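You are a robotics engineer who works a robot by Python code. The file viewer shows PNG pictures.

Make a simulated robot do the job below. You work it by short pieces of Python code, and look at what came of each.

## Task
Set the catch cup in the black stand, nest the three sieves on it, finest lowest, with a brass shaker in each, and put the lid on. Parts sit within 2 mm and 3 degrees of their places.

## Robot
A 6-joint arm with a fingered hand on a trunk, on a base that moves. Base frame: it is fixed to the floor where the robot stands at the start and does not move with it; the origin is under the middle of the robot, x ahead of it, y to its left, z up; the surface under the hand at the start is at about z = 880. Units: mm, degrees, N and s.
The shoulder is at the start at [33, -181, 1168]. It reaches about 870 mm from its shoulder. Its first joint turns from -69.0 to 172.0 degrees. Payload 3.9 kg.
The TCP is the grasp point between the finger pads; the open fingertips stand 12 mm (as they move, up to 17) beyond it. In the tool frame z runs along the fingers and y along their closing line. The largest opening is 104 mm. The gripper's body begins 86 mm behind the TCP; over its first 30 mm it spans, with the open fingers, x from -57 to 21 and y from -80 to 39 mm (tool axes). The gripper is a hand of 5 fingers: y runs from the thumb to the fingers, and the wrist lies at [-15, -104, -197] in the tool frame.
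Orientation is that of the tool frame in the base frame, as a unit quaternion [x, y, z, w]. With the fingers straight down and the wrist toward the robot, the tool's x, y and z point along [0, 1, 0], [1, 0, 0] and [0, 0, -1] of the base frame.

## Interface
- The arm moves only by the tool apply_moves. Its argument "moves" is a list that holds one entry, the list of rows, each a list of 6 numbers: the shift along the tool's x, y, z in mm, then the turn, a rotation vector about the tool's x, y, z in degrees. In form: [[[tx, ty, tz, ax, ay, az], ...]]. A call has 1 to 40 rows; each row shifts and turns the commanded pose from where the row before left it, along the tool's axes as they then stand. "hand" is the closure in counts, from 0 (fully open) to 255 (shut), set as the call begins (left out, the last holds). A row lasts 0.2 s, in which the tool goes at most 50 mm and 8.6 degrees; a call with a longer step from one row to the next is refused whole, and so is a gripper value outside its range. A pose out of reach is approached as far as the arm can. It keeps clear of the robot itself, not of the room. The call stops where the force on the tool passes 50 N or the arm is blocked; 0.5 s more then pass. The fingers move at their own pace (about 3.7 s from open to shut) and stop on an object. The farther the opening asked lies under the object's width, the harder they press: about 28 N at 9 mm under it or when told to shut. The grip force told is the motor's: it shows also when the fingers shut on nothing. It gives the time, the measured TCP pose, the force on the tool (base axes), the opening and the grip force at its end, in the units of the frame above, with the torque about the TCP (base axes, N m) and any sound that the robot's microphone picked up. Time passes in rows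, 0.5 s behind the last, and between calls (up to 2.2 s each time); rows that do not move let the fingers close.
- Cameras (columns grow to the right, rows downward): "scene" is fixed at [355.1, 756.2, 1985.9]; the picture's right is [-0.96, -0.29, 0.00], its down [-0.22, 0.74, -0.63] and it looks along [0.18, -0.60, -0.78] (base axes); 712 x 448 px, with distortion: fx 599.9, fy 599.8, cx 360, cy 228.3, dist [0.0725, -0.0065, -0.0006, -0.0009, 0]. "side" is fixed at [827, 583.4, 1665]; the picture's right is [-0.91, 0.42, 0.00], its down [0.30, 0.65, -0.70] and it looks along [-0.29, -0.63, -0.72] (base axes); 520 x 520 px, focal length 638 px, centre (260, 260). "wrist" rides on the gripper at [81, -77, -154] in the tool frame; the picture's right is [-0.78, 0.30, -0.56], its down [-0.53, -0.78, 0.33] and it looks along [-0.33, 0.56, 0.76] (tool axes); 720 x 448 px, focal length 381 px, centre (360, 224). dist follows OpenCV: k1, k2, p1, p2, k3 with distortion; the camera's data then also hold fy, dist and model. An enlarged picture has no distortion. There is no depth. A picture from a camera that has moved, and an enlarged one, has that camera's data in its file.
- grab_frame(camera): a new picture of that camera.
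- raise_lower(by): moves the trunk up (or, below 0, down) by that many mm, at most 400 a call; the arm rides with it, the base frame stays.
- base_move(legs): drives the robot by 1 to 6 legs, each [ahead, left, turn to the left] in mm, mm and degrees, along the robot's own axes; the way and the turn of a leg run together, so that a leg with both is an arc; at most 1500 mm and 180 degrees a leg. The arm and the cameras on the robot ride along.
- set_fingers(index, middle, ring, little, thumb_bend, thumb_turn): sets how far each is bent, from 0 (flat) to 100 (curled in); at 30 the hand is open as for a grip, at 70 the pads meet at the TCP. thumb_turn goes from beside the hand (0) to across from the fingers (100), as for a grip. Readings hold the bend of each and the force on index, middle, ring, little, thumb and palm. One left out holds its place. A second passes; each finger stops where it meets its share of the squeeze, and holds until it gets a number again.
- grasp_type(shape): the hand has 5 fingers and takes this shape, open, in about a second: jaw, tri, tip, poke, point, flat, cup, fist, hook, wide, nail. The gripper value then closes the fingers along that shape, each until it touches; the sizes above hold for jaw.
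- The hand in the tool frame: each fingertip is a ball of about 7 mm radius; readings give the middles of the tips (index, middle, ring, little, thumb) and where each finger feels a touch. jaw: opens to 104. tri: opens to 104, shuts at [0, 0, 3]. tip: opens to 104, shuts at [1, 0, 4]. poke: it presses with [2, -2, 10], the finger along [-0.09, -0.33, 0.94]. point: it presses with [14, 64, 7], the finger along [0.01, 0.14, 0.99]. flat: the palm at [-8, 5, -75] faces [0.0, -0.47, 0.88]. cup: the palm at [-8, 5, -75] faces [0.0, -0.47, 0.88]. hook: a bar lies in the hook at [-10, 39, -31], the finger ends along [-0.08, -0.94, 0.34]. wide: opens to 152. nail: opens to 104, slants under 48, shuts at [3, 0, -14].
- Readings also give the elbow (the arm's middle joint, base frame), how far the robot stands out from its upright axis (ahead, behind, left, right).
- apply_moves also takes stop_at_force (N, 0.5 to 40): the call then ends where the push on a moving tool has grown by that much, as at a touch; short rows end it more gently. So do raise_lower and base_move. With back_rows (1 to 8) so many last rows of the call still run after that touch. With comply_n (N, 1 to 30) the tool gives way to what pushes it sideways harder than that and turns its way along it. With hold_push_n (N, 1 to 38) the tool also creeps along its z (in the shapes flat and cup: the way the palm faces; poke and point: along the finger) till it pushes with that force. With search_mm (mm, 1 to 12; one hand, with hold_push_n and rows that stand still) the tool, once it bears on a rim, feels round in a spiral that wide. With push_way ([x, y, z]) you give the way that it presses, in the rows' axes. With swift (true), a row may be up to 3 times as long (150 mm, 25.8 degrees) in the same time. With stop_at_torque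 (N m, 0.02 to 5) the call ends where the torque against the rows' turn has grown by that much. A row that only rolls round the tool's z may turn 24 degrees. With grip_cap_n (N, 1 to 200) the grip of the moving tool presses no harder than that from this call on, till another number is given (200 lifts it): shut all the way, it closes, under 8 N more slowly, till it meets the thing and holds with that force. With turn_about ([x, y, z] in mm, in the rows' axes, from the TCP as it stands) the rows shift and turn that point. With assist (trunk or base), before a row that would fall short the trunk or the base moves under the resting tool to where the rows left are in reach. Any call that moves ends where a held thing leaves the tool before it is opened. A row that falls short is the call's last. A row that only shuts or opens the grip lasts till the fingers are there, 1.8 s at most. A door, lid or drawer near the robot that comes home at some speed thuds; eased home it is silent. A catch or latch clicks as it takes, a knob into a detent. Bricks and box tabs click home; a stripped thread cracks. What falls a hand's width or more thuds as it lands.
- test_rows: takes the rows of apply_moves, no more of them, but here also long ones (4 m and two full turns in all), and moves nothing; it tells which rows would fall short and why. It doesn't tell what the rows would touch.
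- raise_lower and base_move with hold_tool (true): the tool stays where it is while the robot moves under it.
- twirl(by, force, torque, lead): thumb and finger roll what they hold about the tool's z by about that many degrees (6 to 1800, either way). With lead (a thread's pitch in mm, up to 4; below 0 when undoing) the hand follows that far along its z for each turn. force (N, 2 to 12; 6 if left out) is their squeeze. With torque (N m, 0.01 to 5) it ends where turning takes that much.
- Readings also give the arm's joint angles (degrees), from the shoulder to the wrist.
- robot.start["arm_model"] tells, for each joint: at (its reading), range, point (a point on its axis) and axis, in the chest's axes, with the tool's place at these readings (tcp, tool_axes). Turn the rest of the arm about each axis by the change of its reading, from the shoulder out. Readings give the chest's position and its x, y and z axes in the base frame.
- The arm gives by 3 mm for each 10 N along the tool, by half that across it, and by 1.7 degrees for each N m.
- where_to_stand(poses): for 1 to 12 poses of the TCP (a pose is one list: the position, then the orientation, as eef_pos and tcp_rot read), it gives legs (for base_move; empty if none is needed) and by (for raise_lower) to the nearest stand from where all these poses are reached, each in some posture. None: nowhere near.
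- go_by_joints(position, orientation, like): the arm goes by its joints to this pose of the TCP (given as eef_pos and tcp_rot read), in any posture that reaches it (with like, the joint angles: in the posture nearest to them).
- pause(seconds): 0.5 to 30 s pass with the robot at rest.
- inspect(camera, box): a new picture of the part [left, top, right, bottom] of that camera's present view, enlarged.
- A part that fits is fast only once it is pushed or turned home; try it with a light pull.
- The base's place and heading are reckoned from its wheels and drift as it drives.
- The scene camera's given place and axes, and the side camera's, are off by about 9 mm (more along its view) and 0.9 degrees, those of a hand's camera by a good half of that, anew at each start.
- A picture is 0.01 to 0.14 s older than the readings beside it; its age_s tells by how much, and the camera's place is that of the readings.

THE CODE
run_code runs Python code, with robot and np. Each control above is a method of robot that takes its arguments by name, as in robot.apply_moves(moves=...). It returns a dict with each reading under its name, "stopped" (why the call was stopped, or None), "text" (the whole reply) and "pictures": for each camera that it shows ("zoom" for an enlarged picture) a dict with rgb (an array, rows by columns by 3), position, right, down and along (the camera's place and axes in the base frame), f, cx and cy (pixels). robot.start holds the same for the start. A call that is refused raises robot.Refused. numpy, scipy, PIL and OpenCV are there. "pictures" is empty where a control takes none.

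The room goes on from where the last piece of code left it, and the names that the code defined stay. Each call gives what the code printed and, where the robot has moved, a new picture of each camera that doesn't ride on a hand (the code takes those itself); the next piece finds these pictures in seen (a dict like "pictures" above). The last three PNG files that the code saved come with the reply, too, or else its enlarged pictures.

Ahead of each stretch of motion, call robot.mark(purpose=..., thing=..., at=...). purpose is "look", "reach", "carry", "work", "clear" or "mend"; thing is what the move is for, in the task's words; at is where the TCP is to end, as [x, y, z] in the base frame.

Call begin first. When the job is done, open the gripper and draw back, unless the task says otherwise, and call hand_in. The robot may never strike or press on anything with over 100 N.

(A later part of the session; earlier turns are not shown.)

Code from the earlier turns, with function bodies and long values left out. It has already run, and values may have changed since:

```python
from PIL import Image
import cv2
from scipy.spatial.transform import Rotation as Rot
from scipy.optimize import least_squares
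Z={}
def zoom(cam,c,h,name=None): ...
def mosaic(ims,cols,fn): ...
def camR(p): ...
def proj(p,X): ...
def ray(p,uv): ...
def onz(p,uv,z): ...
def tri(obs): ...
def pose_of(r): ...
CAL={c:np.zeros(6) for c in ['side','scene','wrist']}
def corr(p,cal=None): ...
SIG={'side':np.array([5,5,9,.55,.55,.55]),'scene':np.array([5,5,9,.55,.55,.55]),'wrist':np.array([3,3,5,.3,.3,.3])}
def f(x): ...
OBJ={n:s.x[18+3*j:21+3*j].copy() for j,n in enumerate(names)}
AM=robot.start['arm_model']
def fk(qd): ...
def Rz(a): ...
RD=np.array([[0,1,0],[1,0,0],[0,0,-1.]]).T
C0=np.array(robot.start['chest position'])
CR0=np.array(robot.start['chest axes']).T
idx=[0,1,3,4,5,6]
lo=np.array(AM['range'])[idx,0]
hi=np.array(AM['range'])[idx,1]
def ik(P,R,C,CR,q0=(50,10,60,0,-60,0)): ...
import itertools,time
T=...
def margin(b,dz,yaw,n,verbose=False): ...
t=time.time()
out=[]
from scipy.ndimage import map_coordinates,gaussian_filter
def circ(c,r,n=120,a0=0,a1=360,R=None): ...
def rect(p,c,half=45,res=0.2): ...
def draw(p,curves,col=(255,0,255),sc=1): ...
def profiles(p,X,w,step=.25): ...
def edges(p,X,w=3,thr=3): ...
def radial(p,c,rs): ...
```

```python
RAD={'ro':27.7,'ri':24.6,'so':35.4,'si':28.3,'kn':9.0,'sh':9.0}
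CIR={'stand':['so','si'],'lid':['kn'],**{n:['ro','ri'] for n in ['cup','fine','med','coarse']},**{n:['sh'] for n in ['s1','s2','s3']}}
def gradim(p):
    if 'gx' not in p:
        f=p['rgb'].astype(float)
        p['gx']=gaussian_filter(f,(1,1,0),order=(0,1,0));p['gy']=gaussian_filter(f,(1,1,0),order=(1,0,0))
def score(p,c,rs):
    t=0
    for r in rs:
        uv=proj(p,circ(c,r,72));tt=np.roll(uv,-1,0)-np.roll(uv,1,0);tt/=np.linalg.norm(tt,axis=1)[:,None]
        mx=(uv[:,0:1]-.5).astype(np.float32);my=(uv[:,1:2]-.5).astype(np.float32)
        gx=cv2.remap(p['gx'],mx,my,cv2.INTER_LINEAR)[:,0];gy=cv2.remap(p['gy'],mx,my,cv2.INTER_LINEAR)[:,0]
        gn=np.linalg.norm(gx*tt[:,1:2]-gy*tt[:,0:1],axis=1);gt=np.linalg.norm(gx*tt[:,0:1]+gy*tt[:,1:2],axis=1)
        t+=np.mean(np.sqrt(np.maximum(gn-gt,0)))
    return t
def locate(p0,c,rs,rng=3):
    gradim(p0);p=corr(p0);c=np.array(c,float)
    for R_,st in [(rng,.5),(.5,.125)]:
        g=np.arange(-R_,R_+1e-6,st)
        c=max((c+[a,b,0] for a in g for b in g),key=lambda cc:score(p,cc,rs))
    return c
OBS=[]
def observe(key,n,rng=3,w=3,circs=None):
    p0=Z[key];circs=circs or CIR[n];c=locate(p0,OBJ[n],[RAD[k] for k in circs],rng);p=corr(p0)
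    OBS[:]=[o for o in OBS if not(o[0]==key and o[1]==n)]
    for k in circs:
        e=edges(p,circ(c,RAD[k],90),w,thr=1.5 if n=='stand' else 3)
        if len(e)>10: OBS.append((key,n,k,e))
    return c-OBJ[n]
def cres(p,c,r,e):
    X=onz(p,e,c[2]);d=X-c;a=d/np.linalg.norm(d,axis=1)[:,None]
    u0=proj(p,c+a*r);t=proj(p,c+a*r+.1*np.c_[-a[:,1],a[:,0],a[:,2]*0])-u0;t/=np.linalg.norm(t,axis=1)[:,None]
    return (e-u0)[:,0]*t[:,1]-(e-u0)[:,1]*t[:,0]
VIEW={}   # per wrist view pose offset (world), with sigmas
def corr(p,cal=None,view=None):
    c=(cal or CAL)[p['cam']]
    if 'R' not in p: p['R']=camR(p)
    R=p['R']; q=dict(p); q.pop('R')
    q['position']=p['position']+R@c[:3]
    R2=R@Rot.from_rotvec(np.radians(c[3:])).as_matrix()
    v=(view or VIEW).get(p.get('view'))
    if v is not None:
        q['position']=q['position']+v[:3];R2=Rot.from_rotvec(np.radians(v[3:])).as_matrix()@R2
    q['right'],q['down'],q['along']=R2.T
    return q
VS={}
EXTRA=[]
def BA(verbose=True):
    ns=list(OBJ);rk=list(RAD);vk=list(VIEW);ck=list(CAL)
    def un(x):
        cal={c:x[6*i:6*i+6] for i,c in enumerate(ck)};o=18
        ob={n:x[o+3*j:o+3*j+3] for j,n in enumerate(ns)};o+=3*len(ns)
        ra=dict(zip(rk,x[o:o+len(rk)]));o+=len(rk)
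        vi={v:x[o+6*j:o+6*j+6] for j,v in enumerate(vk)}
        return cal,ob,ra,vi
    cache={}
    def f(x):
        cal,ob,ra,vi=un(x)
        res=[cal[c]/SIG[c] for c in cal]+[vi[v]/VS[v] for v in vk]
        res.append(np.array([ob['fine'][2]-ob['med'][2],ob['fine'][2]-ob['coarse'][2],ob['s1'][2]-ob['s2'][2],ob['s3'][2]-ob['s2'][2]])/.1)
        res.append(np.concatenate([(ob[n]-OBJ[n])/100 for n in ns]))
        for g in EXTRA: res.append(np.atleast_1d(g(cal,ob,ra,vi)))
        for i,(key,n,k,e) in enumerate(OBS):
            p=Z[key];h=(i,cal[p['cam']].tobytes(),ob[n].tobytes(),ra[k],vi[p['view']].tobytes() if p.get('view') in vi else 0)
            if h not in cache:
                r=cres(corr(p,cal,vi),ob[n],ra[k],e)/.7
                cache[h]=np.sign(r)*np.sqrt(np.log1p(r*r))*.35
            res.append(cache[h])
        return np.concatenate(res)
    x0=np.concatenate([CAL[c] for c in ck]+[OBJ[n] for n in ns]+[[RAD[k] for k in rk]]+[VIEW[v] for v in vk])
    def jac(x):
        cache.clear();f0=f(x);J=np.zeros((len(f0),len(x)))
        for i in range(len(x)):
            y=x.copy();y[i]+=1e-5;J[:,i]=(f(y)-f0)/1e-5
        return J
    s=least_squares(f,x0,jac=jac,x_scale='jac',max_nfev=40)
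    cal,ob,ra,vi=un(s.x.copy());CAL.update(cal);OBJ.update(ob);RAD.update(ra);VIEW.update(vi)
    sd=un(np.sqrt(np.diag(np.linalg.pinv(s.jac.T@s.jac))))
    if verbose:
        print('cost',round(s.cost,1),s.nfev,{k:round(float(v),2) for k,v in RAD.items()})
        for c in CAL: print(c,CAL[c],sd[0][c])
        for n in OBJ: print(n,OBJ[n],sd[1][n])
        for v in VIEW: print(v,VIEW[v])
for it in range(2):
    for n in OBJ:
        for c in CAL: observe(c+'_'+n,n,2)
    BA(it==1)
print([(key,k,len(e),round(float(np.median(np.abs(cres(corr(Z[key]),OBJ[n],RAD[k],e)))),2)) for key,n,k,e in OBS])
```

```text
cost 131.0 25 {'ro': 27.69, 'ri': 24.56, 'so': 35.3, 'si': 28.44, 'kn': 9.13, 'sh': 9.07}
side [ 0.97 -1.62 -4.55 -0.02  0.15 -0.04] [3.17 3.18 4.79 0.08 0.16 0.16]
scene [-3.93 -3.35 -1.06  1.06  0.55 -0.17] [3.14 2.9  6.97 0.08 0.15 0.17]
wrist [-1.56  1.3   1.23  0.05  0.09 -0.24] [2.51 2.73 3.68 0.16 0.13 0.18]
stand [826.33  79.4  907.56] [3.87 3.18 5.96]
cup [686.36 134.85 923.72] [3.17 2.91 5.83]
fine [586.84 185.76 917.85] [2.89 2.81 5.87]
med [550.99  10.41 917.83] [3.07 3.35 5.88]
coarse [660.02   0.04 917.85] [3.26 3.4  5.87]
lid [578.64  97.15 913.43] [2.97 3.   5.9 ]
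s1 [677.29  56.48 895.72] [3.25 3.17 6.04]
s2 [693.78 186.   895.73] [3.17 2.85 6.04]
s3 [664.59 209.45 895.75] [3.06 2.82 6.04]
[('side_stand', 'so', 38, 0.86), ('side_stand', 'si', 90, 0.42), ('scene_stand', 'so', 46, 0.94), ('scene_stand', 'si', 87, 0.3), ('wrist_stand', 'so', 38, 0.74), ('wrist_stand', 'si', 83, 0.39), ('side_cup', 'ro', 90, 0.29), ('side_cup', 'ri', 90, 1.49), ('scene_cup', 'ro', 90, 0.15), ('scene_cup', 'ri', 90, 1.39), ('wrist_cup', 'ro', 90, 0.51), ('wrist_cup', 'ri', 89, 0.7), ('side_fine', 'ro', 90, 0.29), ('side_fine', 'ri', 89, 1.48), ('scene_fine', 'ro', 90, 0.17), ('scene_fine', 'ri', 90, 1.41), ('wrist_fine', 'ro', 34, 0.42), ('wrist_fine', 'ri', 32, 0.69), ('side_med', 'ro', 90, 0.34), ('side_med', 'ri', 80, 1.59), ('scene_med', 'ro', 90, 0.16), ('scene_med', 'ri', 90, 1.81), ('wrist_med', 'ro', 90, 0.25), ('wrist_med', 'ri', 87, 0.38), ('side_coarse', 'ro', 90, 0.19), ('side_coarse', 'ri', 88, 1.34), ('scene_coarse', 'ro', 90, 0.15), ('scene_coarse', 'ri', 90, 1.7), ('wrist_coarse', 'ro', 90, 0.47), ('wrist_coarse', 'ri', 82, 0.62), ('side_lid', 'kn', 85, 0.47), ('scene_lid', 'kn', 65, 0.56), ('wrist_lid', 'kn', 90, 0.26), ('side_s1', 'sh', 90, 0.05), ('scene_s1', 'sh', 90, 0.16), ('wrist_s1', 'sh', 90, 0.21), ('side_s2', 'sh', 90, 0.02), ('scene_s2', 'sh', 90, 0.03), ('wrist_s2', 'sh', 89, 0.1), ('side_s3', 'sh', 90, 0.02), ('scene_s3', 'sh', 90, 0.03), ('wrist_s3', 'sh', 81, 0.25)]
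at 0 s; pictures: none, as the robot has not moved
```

```python
def zprof(key,n,r,zs,near=True,half=40):
    p0=Z[key];gradim(p0);p=corr(p0);c=OBJ[n]
    a=np.degrees(np.arctan2(*(p['position']-c)[1::-1]))+(0 if near else 180)
    sm=gaussian_filter(p['rgb'].astype(float),(0.6,0.6,0));V=[]
    for z in zs:
        uv=proj(p,circ(c+[0,0,z],r,40,a-half,a+half));V.append(np.stack([map_coordinates(sm[...,k],[uv[:,1]-.5,uv[:,0]-.5],order=1,cval=np.nan) for k in range(3)],-1))
    g=np.nanmean(np.linalg.norm(np.gradient(np.array(V),axis=0),axis=2)**.5,1)
    return [(round(float(zs[i]),1),round(float(g[i]),1)) for i in range(1,len(zs)-1) if g[i]>g[i-1] and g[i]>g[i+1] and g[i]>1.35*np.median(g)]
zs=np.arange(-50,3,.2)
for n,r,near in [('cup',27.7,True),('cup',24,False),('fine',27.7,True),('fine',24,False),('med',27.7,True),('med',24,False),('s2',10,True),('lid',27.7,True),('lid',27.7,False),('lid',8,True),('stand',35.4,True),('stand',28.4,False)]:
    for c in CAL: print(n,r,near,c,zprof(c+'_'+n,n,r,zs,near))
ims=[]
for key in ['side_fine','side_lid','side_stand','side_s12']:
    im=Z[key]['rgb'][100:420,90:430] if key!='side_stand' else Z[key]['rgb'][60:380,80:420]
    ims.append(cv2.resize(im,None,fx=2.2,fy=2.2,interpolation=cv2.INTER_CUBIC))
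mosaic(ims,2,'m.png')
```

```text
cup 27.7 True side [(-37.8, 1.6), (-35.0, 2.5), (-20.4, 2.7), (-19.0, 1.5), (-18.6, 1.5), (-18.0, 1.4), (-16.2, 1.3), (-15.4, 1.8), (-14.0, 2.9), (-10.4, 1.4), (-9.0, 1.4), (-7.2, 1.6), (-5.8, 3.3), (-4.4, 2.9), (0.2, 7.2)]
cup 27.7 True scene [(-38.0, 1.3), (-35.0, 1.8), (-20.6, 1.6), (-4.2, 1.6), (0.2, 5.3)]
cup 27.7 True wrist [(-35.0, 2.0), (-21.0, 1.8), (-19.8, 1.7), (-18.6, 1.5), (-16.4, 1.4), (-15.8, 1.4), (-14.0, 2.2), (-7.8, 1.4), (-6.0, 2.3), (-4.4, 1.9), (0.8, 3.6)]
cup 24 False side [(-31.0, 1.7), (-1.6, 1.3), (0.0, 5.1), (2.4, 5.5)]
cup 24 False scene [(-31.2, 1.4), (-7.0, 0.8), (-6.6, 0.8), (0.0, 3.8), (2.2, 4.3)]
cup 24 False wrist [(-30.2, 1.1), (-6.4, 0.9), (-5.6, 0.8), (-1.8, 1.3), (1.0, 4.0)]
fine 27.7 True side [(-29.8, 1.9), (-29.4, 1.9), (-24.0, 3.9), (-21.4, 3.8), (-20.0, 3.3), (-19.2, 2.7), (-18.2, 2.3), (-17.0, 2.3), (-16.0, 2.8), (-15.4, 3.3), (-14.0, 2.7), (-4.0, 3.0), (-2.2, 3.9), (0.2, 6.8)]
fine 27.7 True scene [(-30.4, 1.6), (-27.8, 1.5), (-24.0, 2.8), (-21.6, 2.3), (-20.0, 1.7), (-15.4, 1.5), (-3.8, 1.5), (-2.2, 2.2), (0.2, 4.6)]
fine 27.7 True wrist [(-23.6, 2.4), (-19.0, 1.1), (-17.2, 1.0), (-3.0, 1.6), (0.8, 2.8)]
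fine 24 False side [(-49.6, 2.0), (-47.4, 2.0), (-45.0, 2.0), (-44.0, 2.1), (-43.0, 2.0), (-42.0, 2.0), (-41.4, 2.1), (-39.2, 2.6), (-38.4, 2.7), (-21.4, 2.4), (-19.8, 2.0), (0.2, 4.9), (2.4, 5.4)]
fine 24 False scene [(-46.4, 1.6), (-42.8, 2.6), (-39.8, 2.0), (-21.8, 1.7), (-19.8, 2.0), (0.2, 3.4), (2.6, 4.3)]
code9:7: RuntimeWarning: Mean of empty slice
  g=np.nanmean(np.linalg.norm(np.gradient(np.array(V),axis=0),axis=2)**.5,1)
fine 24 False wrist []
med 27.7 True side [(-31.2, 2.2), (-29.2, 2.6), (-24.0, 3.5), (-21.4, 5.2), (-19.6, 3.5), (-19.0, 3.1), (-17.8, 2.5), (-16.8, 2.3), (-16.0, 2.8), (-15.2, 3.7), (-13.6, 4.5), (-3.8, 5.0), (-2.0, 5.5), (0.2, 6.2)]
med 27.7 True scene [(-29.2, 1.9), (-24.0, 2.4), (-21.6, 3.6), (-20.0, 2.3), (-15.4, 2.3), (-13.8, 3.0), (-4.2, 3.1), (-2.4, 3.7), (0.0, 4.9)]
med 27.7 True wrist [(-2.0, 1.1), (0.2, 1.2), (0.8, 1.2)]
med 24 False side [(-49.2, 2.7), (-48.8, 2.8), (-48.4, 2.7), (-47.8, 2.8), (-47.4, 2.6), (-46.6, 2.6), (-46.2, 2.7), (-45.8, 2.6), (-45.2, 2.6), (-44.8, 2.8), (-44.4, 2.6), (-43.8, 2.5), (-43.4, 2.4), (-43.0, 2.5), (-42.6, 2.6), (-42.2, 2.5), (-41.6, 2.6), (-41.2, 2.5), (-40.8, 2.6), (-39.4, 3.0), (-38.6, 3.3), (-21.2, 2.4), (0.0, 4.2), (2.0, 4.7)]
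med 24 False scene [(-48.8, 1.6), (-48.2, 1.8), (-46.8, 1.9), (-45.6, 1.9), (-44.8, 2.0), (-43.6, 2.0), (-42.6, 1.9), (-39.0, 2.5), (-21.6, 1.7), (-0.2, 3.1), (2.0, 4.3)]
med 24 False wrist [(-45.6, 1.5)]
s2 10 True side [(-17.8, 1.2), (-15.8, 1.3), (-14.0, 1.5), (-11.8, 1.8), (-11.2, 1.8), (-10.2, 2.0), (-7.2, 2.4), (-2.4, 1.1), (-1.2, 3.4), (1.8, 5.3)]
s2 10 True scene [(-16.4, 1.5), (-13.6, 1.6), (-10.4, 1.8), (-7.4, 2.2), (-1.2, 2.9), (1.6, 5.6)]
s2 10 True wrist [(-16.0, 0.7), (-14.2, 0.8), (-11.4, 1.3), (-9.8, 0.9), (-7.4, 1.9), (-1.4, 2.2), (0.2, 1.1)]
lid 27.7 True side [(-32.0, 1.5), (-31.2, 1.5), (-27.0, 2.2), (-25.8, 2.1), (-25.4, 2.1), (-23.2, 1.3), (-19.8, 4.6), (-17.8, 1.3), (-15.6, 4.9)]
lid 27.7 True scene [(-30.6, 1.3), (-28.8, 1.5), (-26.0, 1.8), (-20.0, 3.7), (-16.0, 4.0)]
lid 27.7 True wrist [(-19.0, 1.4), (-17.6, 1.4), (-12.4, 1.4), (-9.2, 1.3)]
lid 27.7 False side [(-48.6, 1.3), (-47.8, 1.2), (-46.8, 1.2), (-45.8, 1.1), (-45.0, 1.0), (-44.2, 0.9), (-16.4, 5.3)]
lid 27.7 False scene [(-49.6, 0.7), (-16.6, 4.2)]
lid 27.7 False wrist [(-16.8, 3.0), (-8.2, 0.7), (-6.2, 0.7), (-1.8, 0.8)]
lid 8 True side [(-49.4, 3.1), (-45.4, 4.6), (-24.6, 1.2), (-20.8, 1.8), (-20.2, 1.7), (-18.6, 1.8), (-17.2, 1.3), (-15.8, 4.4), (-3.6, 1.3), (-1.6, 4.5)]
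lid 8 True scene [(-48.6, 3.7), (-24.4, 1.2), (-19.2, 1.4), (-18.6, 1.4), (-16.0, 3.2), (-2.2, 3.8)]
lid 8 True wrist [(-11.8, 1.5)]
stand 35.4 True side [(-46.6, 1.5), (-39.2, 1.7), (-38.2, 2.5), (-16.4, 1.8), (-10.6, 2.2), (0.4, 6.4)]
stand 35.4 True scene [(-41.0, 1.5), (-34.8, 1.1), (-33.2, 1.7), (-14.6, 1.4), (-14.0, 1.4), (-10.4, 1.8), (0.8, 4.3)]
stand 35.4 True wrist [(-49.6, 0.8), (-49.0, 0.8), (-47.2, 1.2), (-17.4, 0.7), (-16.6, 0.8), (-16.2, 0.8), (-14.2, 0.9), (-10.6, 2.9), (0.4, 3.6), (2.0, 0.7)]
stand 28.4 False side [(-20.8, 1.4), (-17.2, 1.6), (-13.8, 2.1), (-9.4, 2.5), (0.2, 4.1), (1.2, 0.8)]
stand 28.4 False scene [(-22.4, 0.7), (-20.6, 0.8), (-19.4, 0.8), (-12.6, 1.3), (-9.4, 2.3), (0.2, 3.4)]
stand 28.4 False wrist [(-15.4, 0.7), (-13.2, 0.7), (-12.0, 0.7), (-9.4, 2.9), (0.2, 3.6)]
at 0 s; pictures: m.png
```

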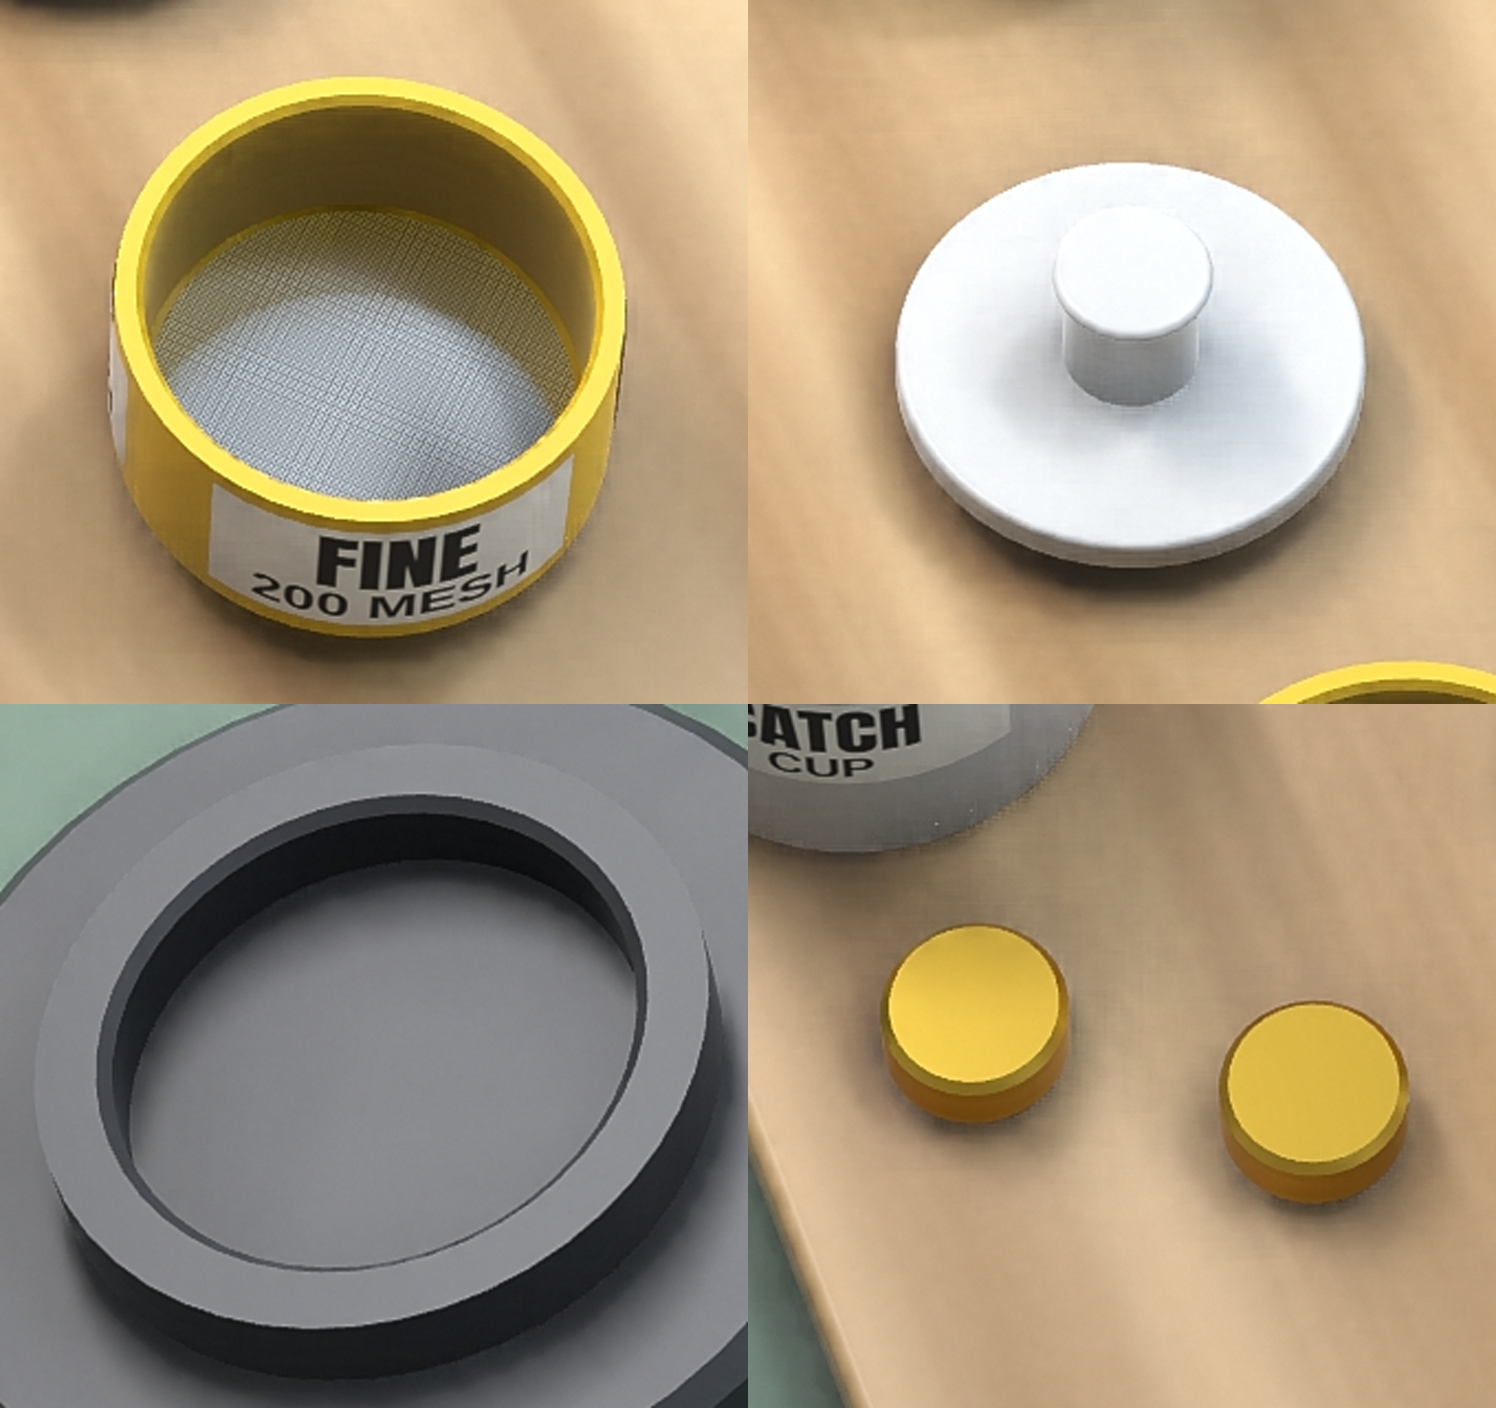

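```python
RAD.update(ri=25.0,si=29.7,sb=53.)
print([radial(corr(Z[c+'_stand']),OBJ['stand']-[0,0,10],np.arange(45,60,.1)) for c in CAL])
T['cup']=[(686,135,905),(686,135,1000)];T['coarse']=[(660,0,905),(660,0,1000)]
out=[]
for bx,by,h,dz in itertools.product([0,15,30],[75,110,150],[28,33,38],[110,150]):
    ms=[margin((bx,by,h),dz,10,n) for n in ['stand','med','fine','s','lid']]
    out.append((round(min(ms),1),bx,by,h,dz,np.round(ms)))
for o in sorted(out,key=lambda o:-o[0])[:8]: print(o)
o=sorted(out,key=lambda o:-o[0])[0]
for n in T: margin(o[1:4],o[4],10,n,True)
for P in [(611,-26,1290),(630,30,1150)]:
  for f_ in [0,.5,1]:
    b=np.array(o[1:4])*f_;C=np.r_[b[:2],o[4]]+Rz(b[2])@C0;print(P,f_,ik(P,RD,C,Rz(b[2])@CR0))
```

```text
[[(52.1, 2.4)], [(52.1, 1.6), (54.1, 1.1), (56.5, 1.0)], [(52.2, 1.4), (54.2, 1.3), (55.9, 1.2)]]
(np.float64(12.5), 15, 110, 33, 150, array([16., 12., 19., 24., 23.]))
(np.float64(11.7), 30, 150, 28, 150, array([20., 12., 16., 21., 23.]))
(np.float64(11.3), 30, 75, 33, 150, array([21., 12., 11., 19., 23.]))
(np.float64(11.0), 15, 110, 28, 110, array([14., 12., 11., 17., 17.]))
(np.float64(10.9), 15, 75, 38, 150, array([21., 11., 21., 26., 22.]))
(np.float64(10.8), 0, 110, 33, 110, array([14., 11., 20., 25., 17.]))
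(np.float64(10.8), 15, 75, 33, 110, array([19., 11., 13., 20., 16.]))
(np.float64(10.8), 15, 75, 33, 150, array([11., 15., 13., 20., 23.]))
    stand (827, 82, 925) [ 54.  20.  41.   7. -55.  10.] 0.0
    stand (827, 82, 1060) [ 59.  23.  58.   8. -76.  10.] 0.0
    med (552, 13, 900) [-10.  33. 121.   9. -72.  41.] 0.0
    med (552, 13, 980) [-11.  50. 132.  19. -79.  54.] 0.0
    fine (589, 188, 900) [ 18.  -4.  99. -18. -77.  21.] 0.0
    fine (589, 188, 970) [ 23.  -4. 106. -18. -89.  18.] 0.0
    s (680, 215, 890) [ 33.   1.  74. -14. -68.  24.] 0.0
    s (680, 215, 970) [ 37.   1.  84. -13. -81.  21.] 0.0
    lid (580, 100, 900) [  7.  11. 110.  -4. -79.  25.] 0.0
    lid (580, 100, 970) [ 13.  13. 118.  -2. -92.  25.] 0.0
    cup (686, 135, 905) [ 27.  11.  85.  -3. -73.  22.] 0.0
    cup (686, 135, 1000) [ 33.  13.  95.  -0. -88.  20.] 0.0
    coarse (660, 0, 905) [  7.  36. 101.  18. -69.  31.] 0.0
    coarse (660, 0, 1000) [ 10.  46. 111.  27. -80.  37.] 0.0
(611, -26, 1290) 0 (array([  77.36,  -23.  ,   74.29,  -15.41, -113.05,    8.64]), np.float64(23.484921879492454))
(611, -26, 1290) 0.5 (array([  65.32,   -6.51,   99.53,  -24.72, -115.  ,    2.01]), np.float64(40.06539901104436))
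(611, -26, 1290) 1 (array([  43.69,   69.15,  125.35,   58.81, -115.  ,   55.48]), np.float64(9.389300245620428))
(630, 30, 1150) 0 (array([ 65.65, -23.  ,  66.49, -10.18, -97.19,  10.96]), np.float64(58.04398425529173))
(630, 30, 1150) 0.5 (array([  51.66,   -9.98,   97.  ,  -20.59, -107.16,    8.94]), np.float64(9.10417670321006e-14))
(630, 30, 1150) 1 (array([  32.57,   38.63,  122.02,   21.79, -115.  ,   40.4 ]), np.float64(2.4749244169873954))
at 0 s; pictures: none, as the robot has not moved
```

```python
def show(r,keys=('time_s','eef_pos','tcp_rot','contact_force','wrist_torque','opening','gripper_force','finger forces','joint angles')):
    print('stopped:',r['stopped'],'|',' '.join(f'{k}={np.array(r[k]).tolist()}' for k in keys if k in r))
robot.mark(purpose='reach',thing='catch cup',at=[686,135,910])
r=robot.base_move(legs=[[45,100,32]])
print(r['text']);LAST=r
```

```text
time_s: 2.4
eef_pos: [556.1, 392.1, 1291.3]
tcp_rot: [0.495, 0.869, -0.002, 0.0]
contact_force: [0.3, -0.1, 0.2]
wrist_torque: [-0.02, -0.03, -0.03]
opening: 103.5
gripper_force: 0.1
shape: jaw
bend: [30.0, 30.0, 30.0, 30.0, 30.0, 97.0]
finger forces: [0.0, 0.0, 0.0, 0.0, 0.0, 0.1]
fingertips: [[6.3, 58.1, 2.9], [-10.9, 58.6, 3.3], [-27.7, 59.0, 0.0], [-43.2, 56.5, -18.9], [0.4, -59.0, 2.3]]
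joint angles: [101.8, -22.2, 0.0, 54.5, -12.2, -115.5, 14.1]
elbow: [332.2, 222.2, 1234.0]
trunk travel left (down, up): [-275.0, 182.0]
robot x, y, heading: [16.9, 105.0, 30.7]
stands out: [688.0, 325.0, 296.0, 284.0]
chest position: [14.9, 100.8, 1169.6]
chest axes: [[0.8574, 0.5065, -0.0908], [-0.5086, 0.861, 0.0005], [0.0784, 0.0457, 0.9959]]
at 2 s; pictures: scene, side
```

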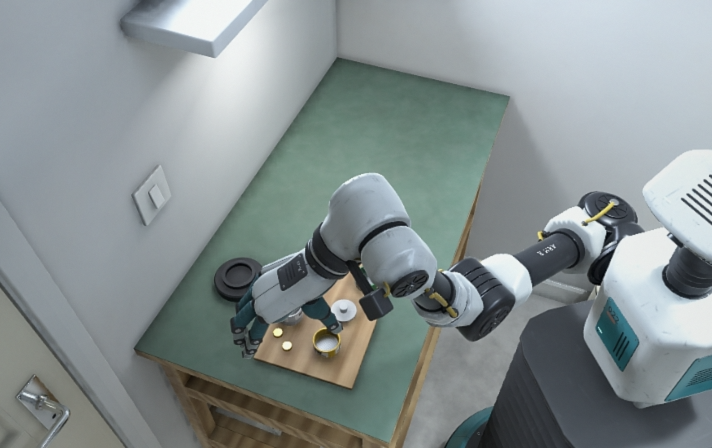

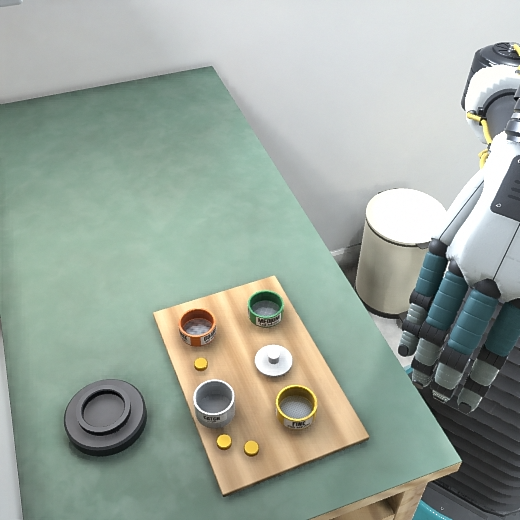

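```python
from scipy.interpolate import CubicSpline
def rows_from(poses,P,R):
    rows=[]
    for P2,R2 in poses:
        rows.append([float(v) for v in np.r_[R.T@(P2-P),Rot.from_matrix(R.T@R2).as_rotvec(degrees=True)]]);P,R=P2,R2
    return rows
def plan(wps,Rt=None,v=35,w=6.5,blend=30,rot=(0,1),start=None):
    P,R=start or pose_of(LAST);Rt=R if Rt is None else Rt
    W=[P]+[np.array(x,float) for x in wps];pts=[W[0]]
    for a,b,c in zip(W[:-2],W[1:-1],W[2:]):
        d1=min(blend,.5*np.linalg.norm(b-a));d2=min(blend,.5*np.linalg.norm(c-b))
        p1=b+(a-b)/np.linalg.norm(a-b)*d1;p2=b+(c-b)/np.linalg.norm(c-b)*d2
        pts+=[(1-t)**2*p1+2*t*(1-t)*b+t*t*p2 for t in np.linspace(0,1,12)]
    pts=np.array(pts+[W[-1]]);s=np.r_[0,np.cumsum(np.linalg.norm(np.diff(pts,axis=0),axis=1)+1e-9)]
    rv=Rot.from_matrix(R.T@Rt).as_rotvec()
    need=max(s[-1]/v,np.degrees(np.linalg.norm(rv))/w/(rot[1]-rot[0]))
    n=1
    while True:
        wt=np.minimum(1,np.minimum(np.arange(n)+1,n-np.arange(n))/2.5)
        if wt.sum()/wt.max()>=need and (wt.sum()>=need): break
        n+=1
    u=np.cumsum(wt)/wt.sum()
    poses=[(np.array([np.interp(t*s[-1],s,pts[:,k]) for k in range(3)]),R@Rot.from_rotvec(rv*np.clip((t-rot[0])/(rot[1]-rot[0]),0,1)).as_matrix()) for t in u]
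    return rows_from(poses,P,R)
def act(rows,quiet=False,**kw):
    global LAST
    LAST=robot.apply_moves(moves=[rows],**kw)
    if not quiet: show(LAST)
    return LAST
def go(wps,Rt=None,v=35,w=6.5,blend=30,rot=(0,1),tail=0,**kw):
    return act(plan(wps,Rt,v,w,blend,rot)+[[0.]*6]*tail,**kw)
def chest(): return np.array(LAST['chest position']),np.array(LAST['chest axes']).T
C,CR=chest()
for P in [(620,270,1180),(660,190,1100),(680,150,1060),(686,135,1020)]:
    for dz in [0,140]: print(P,dz,ik(P,Rz(10)@RD,C+[0,0,dz],CR))
print(robot.test_rows(moves=[plan([(670,165,1080)],Rz(10)@RD)])['text'])
Image.fromarray(robot.grab_frame(camera='wrist')['pictures']['wrist']['rgb']).save('w.png')
```

```text
(620, 270, 1180) 0 (array([  78.42,  -15.12,   79.05,  -28.88, -115.  ,   12.46]), np.float64(13.26164534719541))
(620, 270, 1180) 140 (array([  58.75,  -16.18,   89.65,  -28.95, -107.74,   12.83]), np.float64(2.3738357334459303e-12))
(660, 190, 1100) 0 (array([  66.31,   -2.24,   90.48,  -16.38, -115.  ,   10.33]), np.float64(4.753336511571999))
(660, 190, 1100) 140 (array([  47.55,   -2.06,   95.44,  -14.57, -102.38,   13.77]), np.float64(2.7069119017538585e-13))
(680, 150, 1060) 0 (array([  60.49,    5.53,   93.7 ,   -7.62, -113.41,   11.72]), np.float64(2.89364622794183e-12))
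(680, 150, 1060) 140 (array([ 42.34,   5.64,  95.52,  -6.6 , -97.51,  15.62]), np.float64(1.9021929914762625e-13))
(686, 135, 1020) 0 (array([  54.48,    8.49,   95.77,   -4.2 , -109.64,   13.2 ]), np.float64(8.723427280820327e-12))
(686, 135, 1020) 140 (array([ 37.81,   8.25,  94.23,  -3.94, -91.82,  16.92]), np.float64(3.340554657642921e-13))
would fall short: row 1, 2, 3, 4, 5, 6 (row 1: joint 2, 5 at its end (1 is at the shoulder); short by 7.0 mm and 0.0 degrees; another posture of the arm reaches the last pose; with assist the robot looks for a place from which the rows are in reach)
fingertips at the last pose, as now bent (base frame): [[724.0, 181.0, 1079.0], [728.0, 164.0, 1078.0], [731.0, 147.0, 1082.0], [732.0, 132.0, 1101.0], [610.0, 155.0, 1079.0]]
at 2 s; pictures: scene, side, w.png
```

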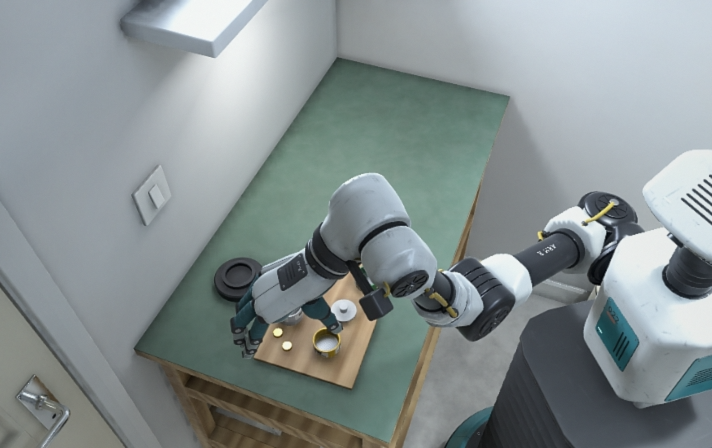

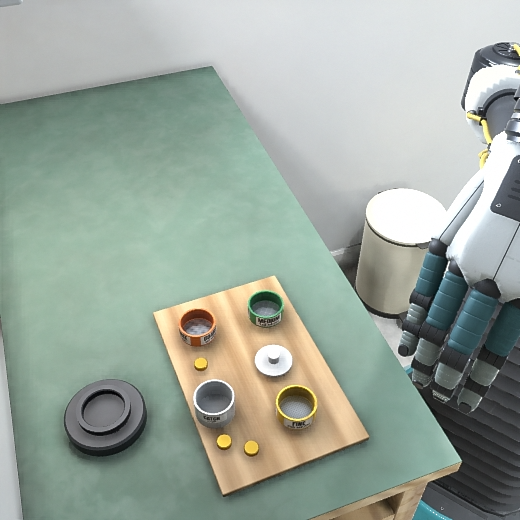

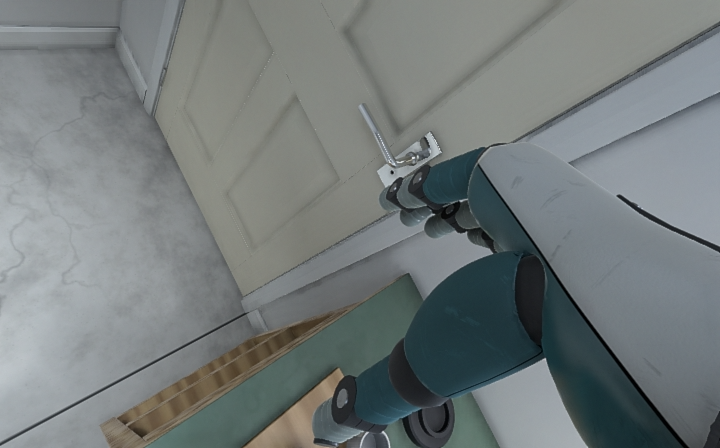

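```python
best=None
for via in [(640,320,1200),(660,320,1200),(670,335,1200),(690,335,1200)]:
    t=robot.test_rows(moves=[plan([via,(680,165,1070)],Rz(10)@RD,blend=100)])['text'].split('\n')[0]
    print(via,t)
    if 'short' not in t or 'none' in t.lower():
        best=via;break
print(best)
```

```text
(640, 320, 1200) every row is in reach
(640, 320, 1200)
at 2 s; pictures: scene, side
```

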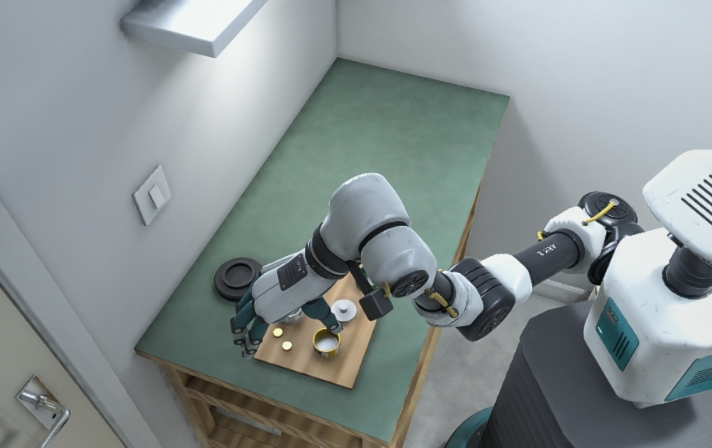

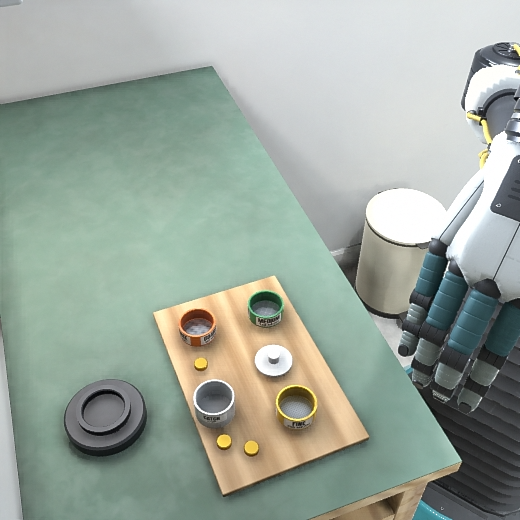

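```python
RT=Rz(10)@RD
robot.mark(purpose='reach',thing='catch cup',at=[686,135,910])
go([best,(680,165,1070)],RT,blend=100)
LAST=robot.raise_lower(by=135,hold_tool=True);show(LAST)
LAST=robot.grasp_type(shape='tri');print(LAST['text'])
Image.fromarray(robot.grab_frame(camera='wrist')['pictures']['wrist']['rgb']).save('w.png')
```

```text
stopped: None | time_s=5.8 eef_pos=[680.0, 164.0, 1071.3] tcp_rot=[0.645, 0.765, 0.001, 0.0] contact_force=[0.2, 0.0, 0.5] wrist_torque=[0.02, 0.01, 0.03] opening=103.5 gripper_force=0.0 finger forces=[0.0, 0.0, 0.1, 0.0, 0.0, 0.0] joint angles=[63.0, 2.9, 0.0, 91.6, -10.7, -113.6, 11.4]
stopped: None | time_s=8.6 eef_pos=[680.2, 164.1, 1069.8] tcp_rot=[0.645, 0.765, 0.0, 0.0] contact_force=[-0.4, 0.3, 0.0] wrist_torque=[0.0, 0.0, -0.02] opening=103.5 gripper_force=0.1 finger forces=[0.0, 0.0, 0.0, 0.0, 0.0, 0.1] joint angles=[42.7, 2.7, 0.0, 88.4, -9.7, -95.3, 15.6]
time_s: 9.5
eef_pos: [680.0, 164.3, 1070.6]
tcp_rot: [0.645, 0.765, 0.001, 0.0]
contact_force: [0.4, -0.2, 0.3]
wrist_torque: [0.01, -0.02, 0.01]
opening: 102.1
gripper_force: 0.0
shape: tri
bend: [31.0, 30.0, 92.0, 92.0, 30.0, 97.0]
finger forces: [0.0, 0.0, 0.1, 0.1, 0.2, 0.0]
fingertips: [[8.8, 57.7, 2.2], [-9.4, 58.7, 3.6], [-25.3, -8.3, -50.1], [-37.4, -8.1, -55.9], [0.4, -59.0, 2.3]]
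joint angles: [42.9, 2.7, 0.0, 88.4, -9.8, -95.4, 15.6]
elbow: [338.3, 65.7, 1086.2]
trunk travel left (down, up): [-410.0, 47.0]
robot x, y, heading: [16.9, 105.0, 30.7]
stands out: [673.0, 326.0, 296.0, 351.0]
chest position: [-5.1, 87.4, 1307.8]
chest axes: [[0.861, 0.5085, -0.0083], [-0.5085, 0.8611, 0.0022], [0.0083, 0.0024, 1.0]]
at 10 s; pictures: scene, side, w.png
```

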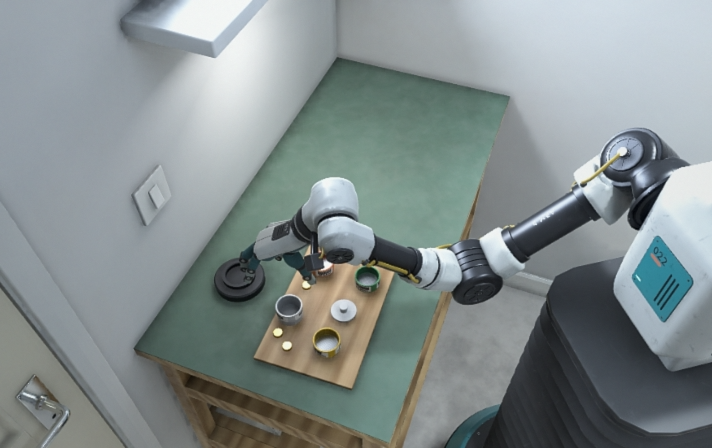

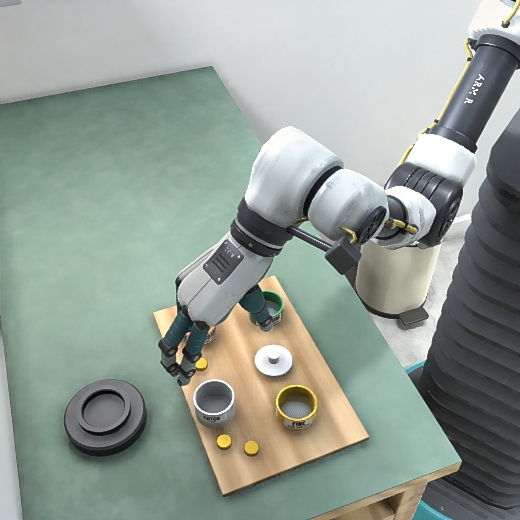

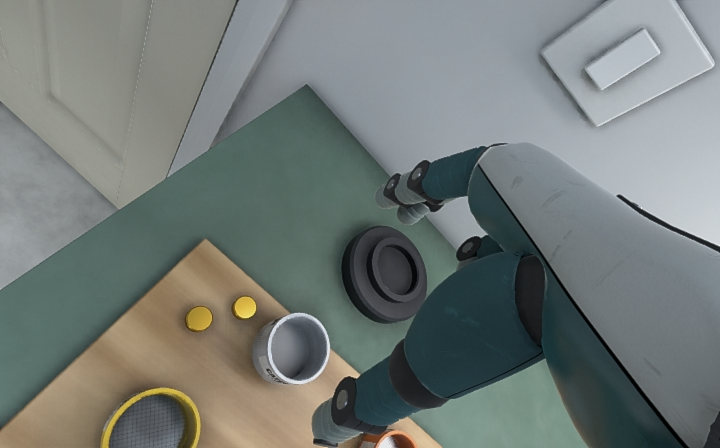

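```python
RAD.update(ri=25.0,si=29.7,sb=52.1,so=35.3)
CIR['stand']=['so','si','sb']
DZ={'sb':-10.0}
ARC={'ri':'far','si':'far','so':'near'}
_cres=cres
def arcmask(p,c,k,e):
    if k not in ARC or len(e)==0: return e
    X=onz(p,e,c[2]);d=(X-c)[:,:2];d/=np.linalg.norm(d,axis=1)[:,None];t=(p['position']-c)[:2];t/=np.linalg.norm(t)
    return e[(d@t<0.1)] if ARC[k]=='far' else e[d@t>0.1]
def score(p,c,ks):
    t=0
    for k in ks:
        uv=proj(p,circ(c+[0,0,DZ.get(k,0)],RAD[k],72));tt=np.roll(uv,-1,0)-np.roll(uv,1,0);tt/=np.linalg.norm(tt,axis=1)[:,None]
        mx=(uv[:,0:1]-.5).astype(np.float32);my=(uv[:,1:2]-.5).astype(np.float32)
        gx=cv2.remap(p['gx'],mx,my,cv2.INTER_LINEAR)[:,0];gy=cv2.remap(p['gy'],mx,my,cv2.INTER_LINEAR)[:,0]
        gn=np.linalg.norm(gx*tt[:,1:2]-gy*tt[:,0:1],axis=1);gt=np.linalg.norm(gx*tt[:,0:1]+gy*tt[:,1:2],axis=1)
        t+=np.mean(np.sqrt(np.maximum(gn-gt,0)))
    return t
def observe(key,n,rng=3,w=2.5,circs=None,c0=None):
    p0=Z[key];circs=circs or CIR[n];c=locate(p0,OBJ[n] if c0 is None else c0,circs,rng);p=corr(p0)
    OBS[:]=[o for o in OBS if not(o[0]==key and o[1] in(n,n+'_b'))]
    for k in circs:
        cc=c+[0,0,DZ.get(k,0)]
        e=arcmask(p,cc,k,edges(p,circ(cc,RAD[k],90),w,thr=1.2 if n=='stand' else 3))
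        if len(e)>10: OBS.append((key,n+('_b' if k in DZ else ''),k,e))
    return c-OBJ[n]
OBJ['stand_b']=OBJ['stand']-[0,0,10]
EXTRA[:]=[lambda cal,ob,ra,vi:(ob['stand']-ob['stand_b'])[:2]/.03]
SIG['side']=SIG['scene']=np.array([10,10,12,.9,.9,.9])
def newview(v,s=(.4,.4,.4,.08,.08,.08)): VIEW[v]=np.zeros(6);VS[v]=np.array(s,float)
newview('v0',(8,8,1,.15,.15,1))
for k in Z:
    if k.startswith('wrist'): Z[k]['view']='v0'
def wzoom(v,ns,cam='wrist',rng=3):
    if cam=='wrist' and v not in VIEW: newview(v)
    fr=dict(robot.grab_frame(camera=cam)['pictures'][cam],cam=cam)
    for n in ns:
        uv=proj(corr(fr),circ(OBJ[n],max(RAD[k] for k in CIR[n])+8))
        c=(uv.max(0)+uv.min(0))/2;h=max((uv.max(0)-uv.min(0))[1]/2,44 if cam=='side' else 38)
        p=zoom(cam,c,h,f'{v}_{n}');p['cam']=cam
        if cam=='wrist': p['view']=v
        print(v,n,observe(f'{v}_{n}',n,rng))
def overlay(keys,fn='m.png',cols=2):
    ims=[]
    for key in keys:
        im=Z[key]['rgb'].copy()
        for o in OBS:
            if o[0]==key:
                for u in o[3]: cv2.circle(im,(int(u[0]),int(u[1])),1,(255,0,255),-1)
        ims.append(im)
    mosaic(ims,cols,fn)
for n in CIR:
    for c in CAL: observe(c+'_'+n,n,1)
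wzoom('v1',['stand','cup','s2','s3','fine'],rng=12)
BA()
overlay(['v1_stand','v1_cup','v1_s2','v1_fine'])
```

```text
v1 stand [  5.25 -10.5    0.  ]
v1 cup [ 4.   -9.12  0.  ]
v1 s2 [ 4.38 -9.    0.  ]
v1 s3 [ 4.5  -8.62  0.  ]
v1 fine [ 4.12 -8.    0.  ]
cost 35.8 24 {'ro': 27.56, 'ri': 25.27, 'so': 36.03, 'si': 29.49, 'kn': 9.09, 'sh': 9.03, 'sb': 52.05}
side [-7.32 -7.06 -1.55 -0.04  0.47  0.35] [3.88 3.45 4.06 0.07 0.2  0.2 ]
scene [-10.51  -9.4    3.36   1.07   0.85   0.25] [4.09 3.18 5.49 0.07 0.18 0.21]
wrist [-1.99  0.47 -1.22  0.22  0.04 -0.17] [2.76 2.8  4.22 0.18 0.13 0.21]
stand [827.75  72.79 914.56] [3.82 3.28 4.34]
cup [688.74 129.17 928.69] [3.55 3.06 4.3 ]
fine [590.1 180.7 922.7] [3.43 2.99 4.32]
med [552.83   6.44 922.68] [3.67 3.23 4.33]
coarse [661.34  -4.86 922.7 ] [3.73 3.26 4.32]
lid [581.11  92.52 918.1 ] [3.53 3.08 4.34]
s1 [679.03  51.2  900.6 ] [3.65 3.17 4.37]
s2 [696.59 180.   900.61] [3.51 3.03 4.37]
s3 [667.74 203.6  900.61] [3.46 2.99 4.37]
stand_b [827.74  72.78 903.66] [3.82 3.28 4.36]
v0 [ 1.51 -6.16 -0.02 -0.06 -0.05 -0.57]
v1 [-0.03  0.04 -0.01  0.01  0.01  0.02]
at 10 s; pictures: m.png
```

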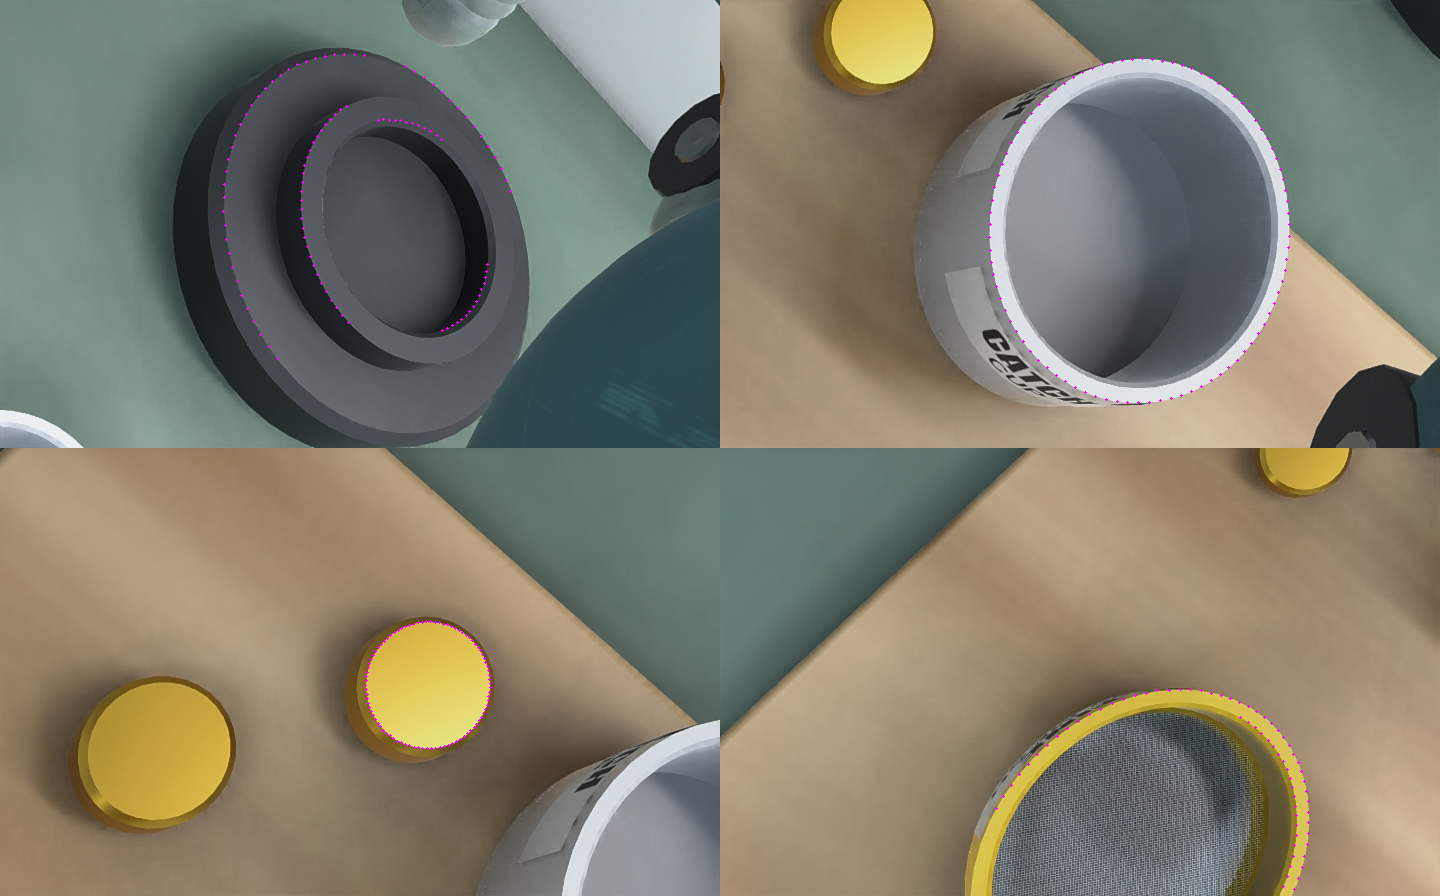

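```python
DZ['sb']=-10.9
def reobs(rng=1):
    for key,n in sorted({(o[0],o[1].replace('_b','')) for o in OBS}): observe(key,n,rng)
reobs();BA(False);DZ['sb']=OBJ['stand_b'][2]-OBJ['stand'][2];reobs();BA()
def sphere_outline(p,c,r,n=60):
    d=c-p['position'];L=np.linalg.norm(d);d/=L;a=np.cross(d,[0,0,1.]);a/=np.linalg.norm(a);b=np.cross(d,a)
    return circ(c-d*r*r/L,r*np.sqrt(1-(r/L)**2),n,R=np.c_[a,b,d])
def tips(r=None):
    r=r or LAST;P,R=pose_of(r);return P+np.array(r['fingertips'])@R.T
def tipshots(v,cams=('wrist','side','scene')):
    tp=tips();ims=[]
    for cam in cams:
        fr=dict(robot.grab_frame(camera=cam)['pictures'][cam],cam=cam)
        for nm,c in [('f',tp[:2].mean(0)),('t',tp[4])]:
            p=zoom(cam,proj(corr(fr),c)[0],{'wrist':38,'side':30,'scene':22}[cam],f'{v}_{cam}_tip{nm}');p['cam']=cam;p['tips']=tp
            if cam=='wrist':p['view']=v
            q=corr(p);ims.append(draw(q,[sphere_outline(q,tp[i],7,90) for i in (0,1,4)]))
    mosaic(ims,2,'m.png')
tipshots('v1')
```

```text
cost 27.2 7 {'ro': 27.57, 'ri': 25.28, 'so': 36.07, 'si': 29.5, 'kn': 9.09, 'sh': 9.03, 'sb': 52.07}
side [-7.36 -7.03 -1.81 -0.04  0.47  0.36] [3.87 3.42 4.03 0.06 0.19 0.2 ]
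scene [-10.6   -9.3    3.03   1.07   0.85   0.25] [4.06 3.17 5.43 0.07 0.18 0.21]
wrist [-1.91  0.5  -1.2   0.24  0.02 -0.15] [2.76 2.8  4.22 0.17 0.13 0.21]
stand [827.84  72.86 914.54] [3.8  3.27 4.3 ]
cup [688.81 129.26 928.63] [3.54 3.05 4.26]
fine [590.15 180.82 922.63] [3.43 2.97 4.29]
med [552.86   6.54 922.62] [3.66 3.22 4.29]
coarse [661.37  -4.8  922.64] [3.72 3.24 4.29]
lid [581.16  92.6  918.  ] [3.53 3.07 4.3 ]
s1 [679.08  51.27 900.55] [3.64 3.15 4.33]
s2 [696.67 180.11 900.55] [3.5  3.01 4.33]
s3 [667.82 203.72 900.55] [3.45 2.98 4.33]
stand_b [827.84  72.85 903.56] [3.8  3.27 4.33]
v0 [ 1.49 -6.38 -0.05 -0.06 -0.05 -0.58]
v1 [-0.03  0.04 -0.01  0.01  0.01  0.02]
at 10 s; pictures: m.png
```

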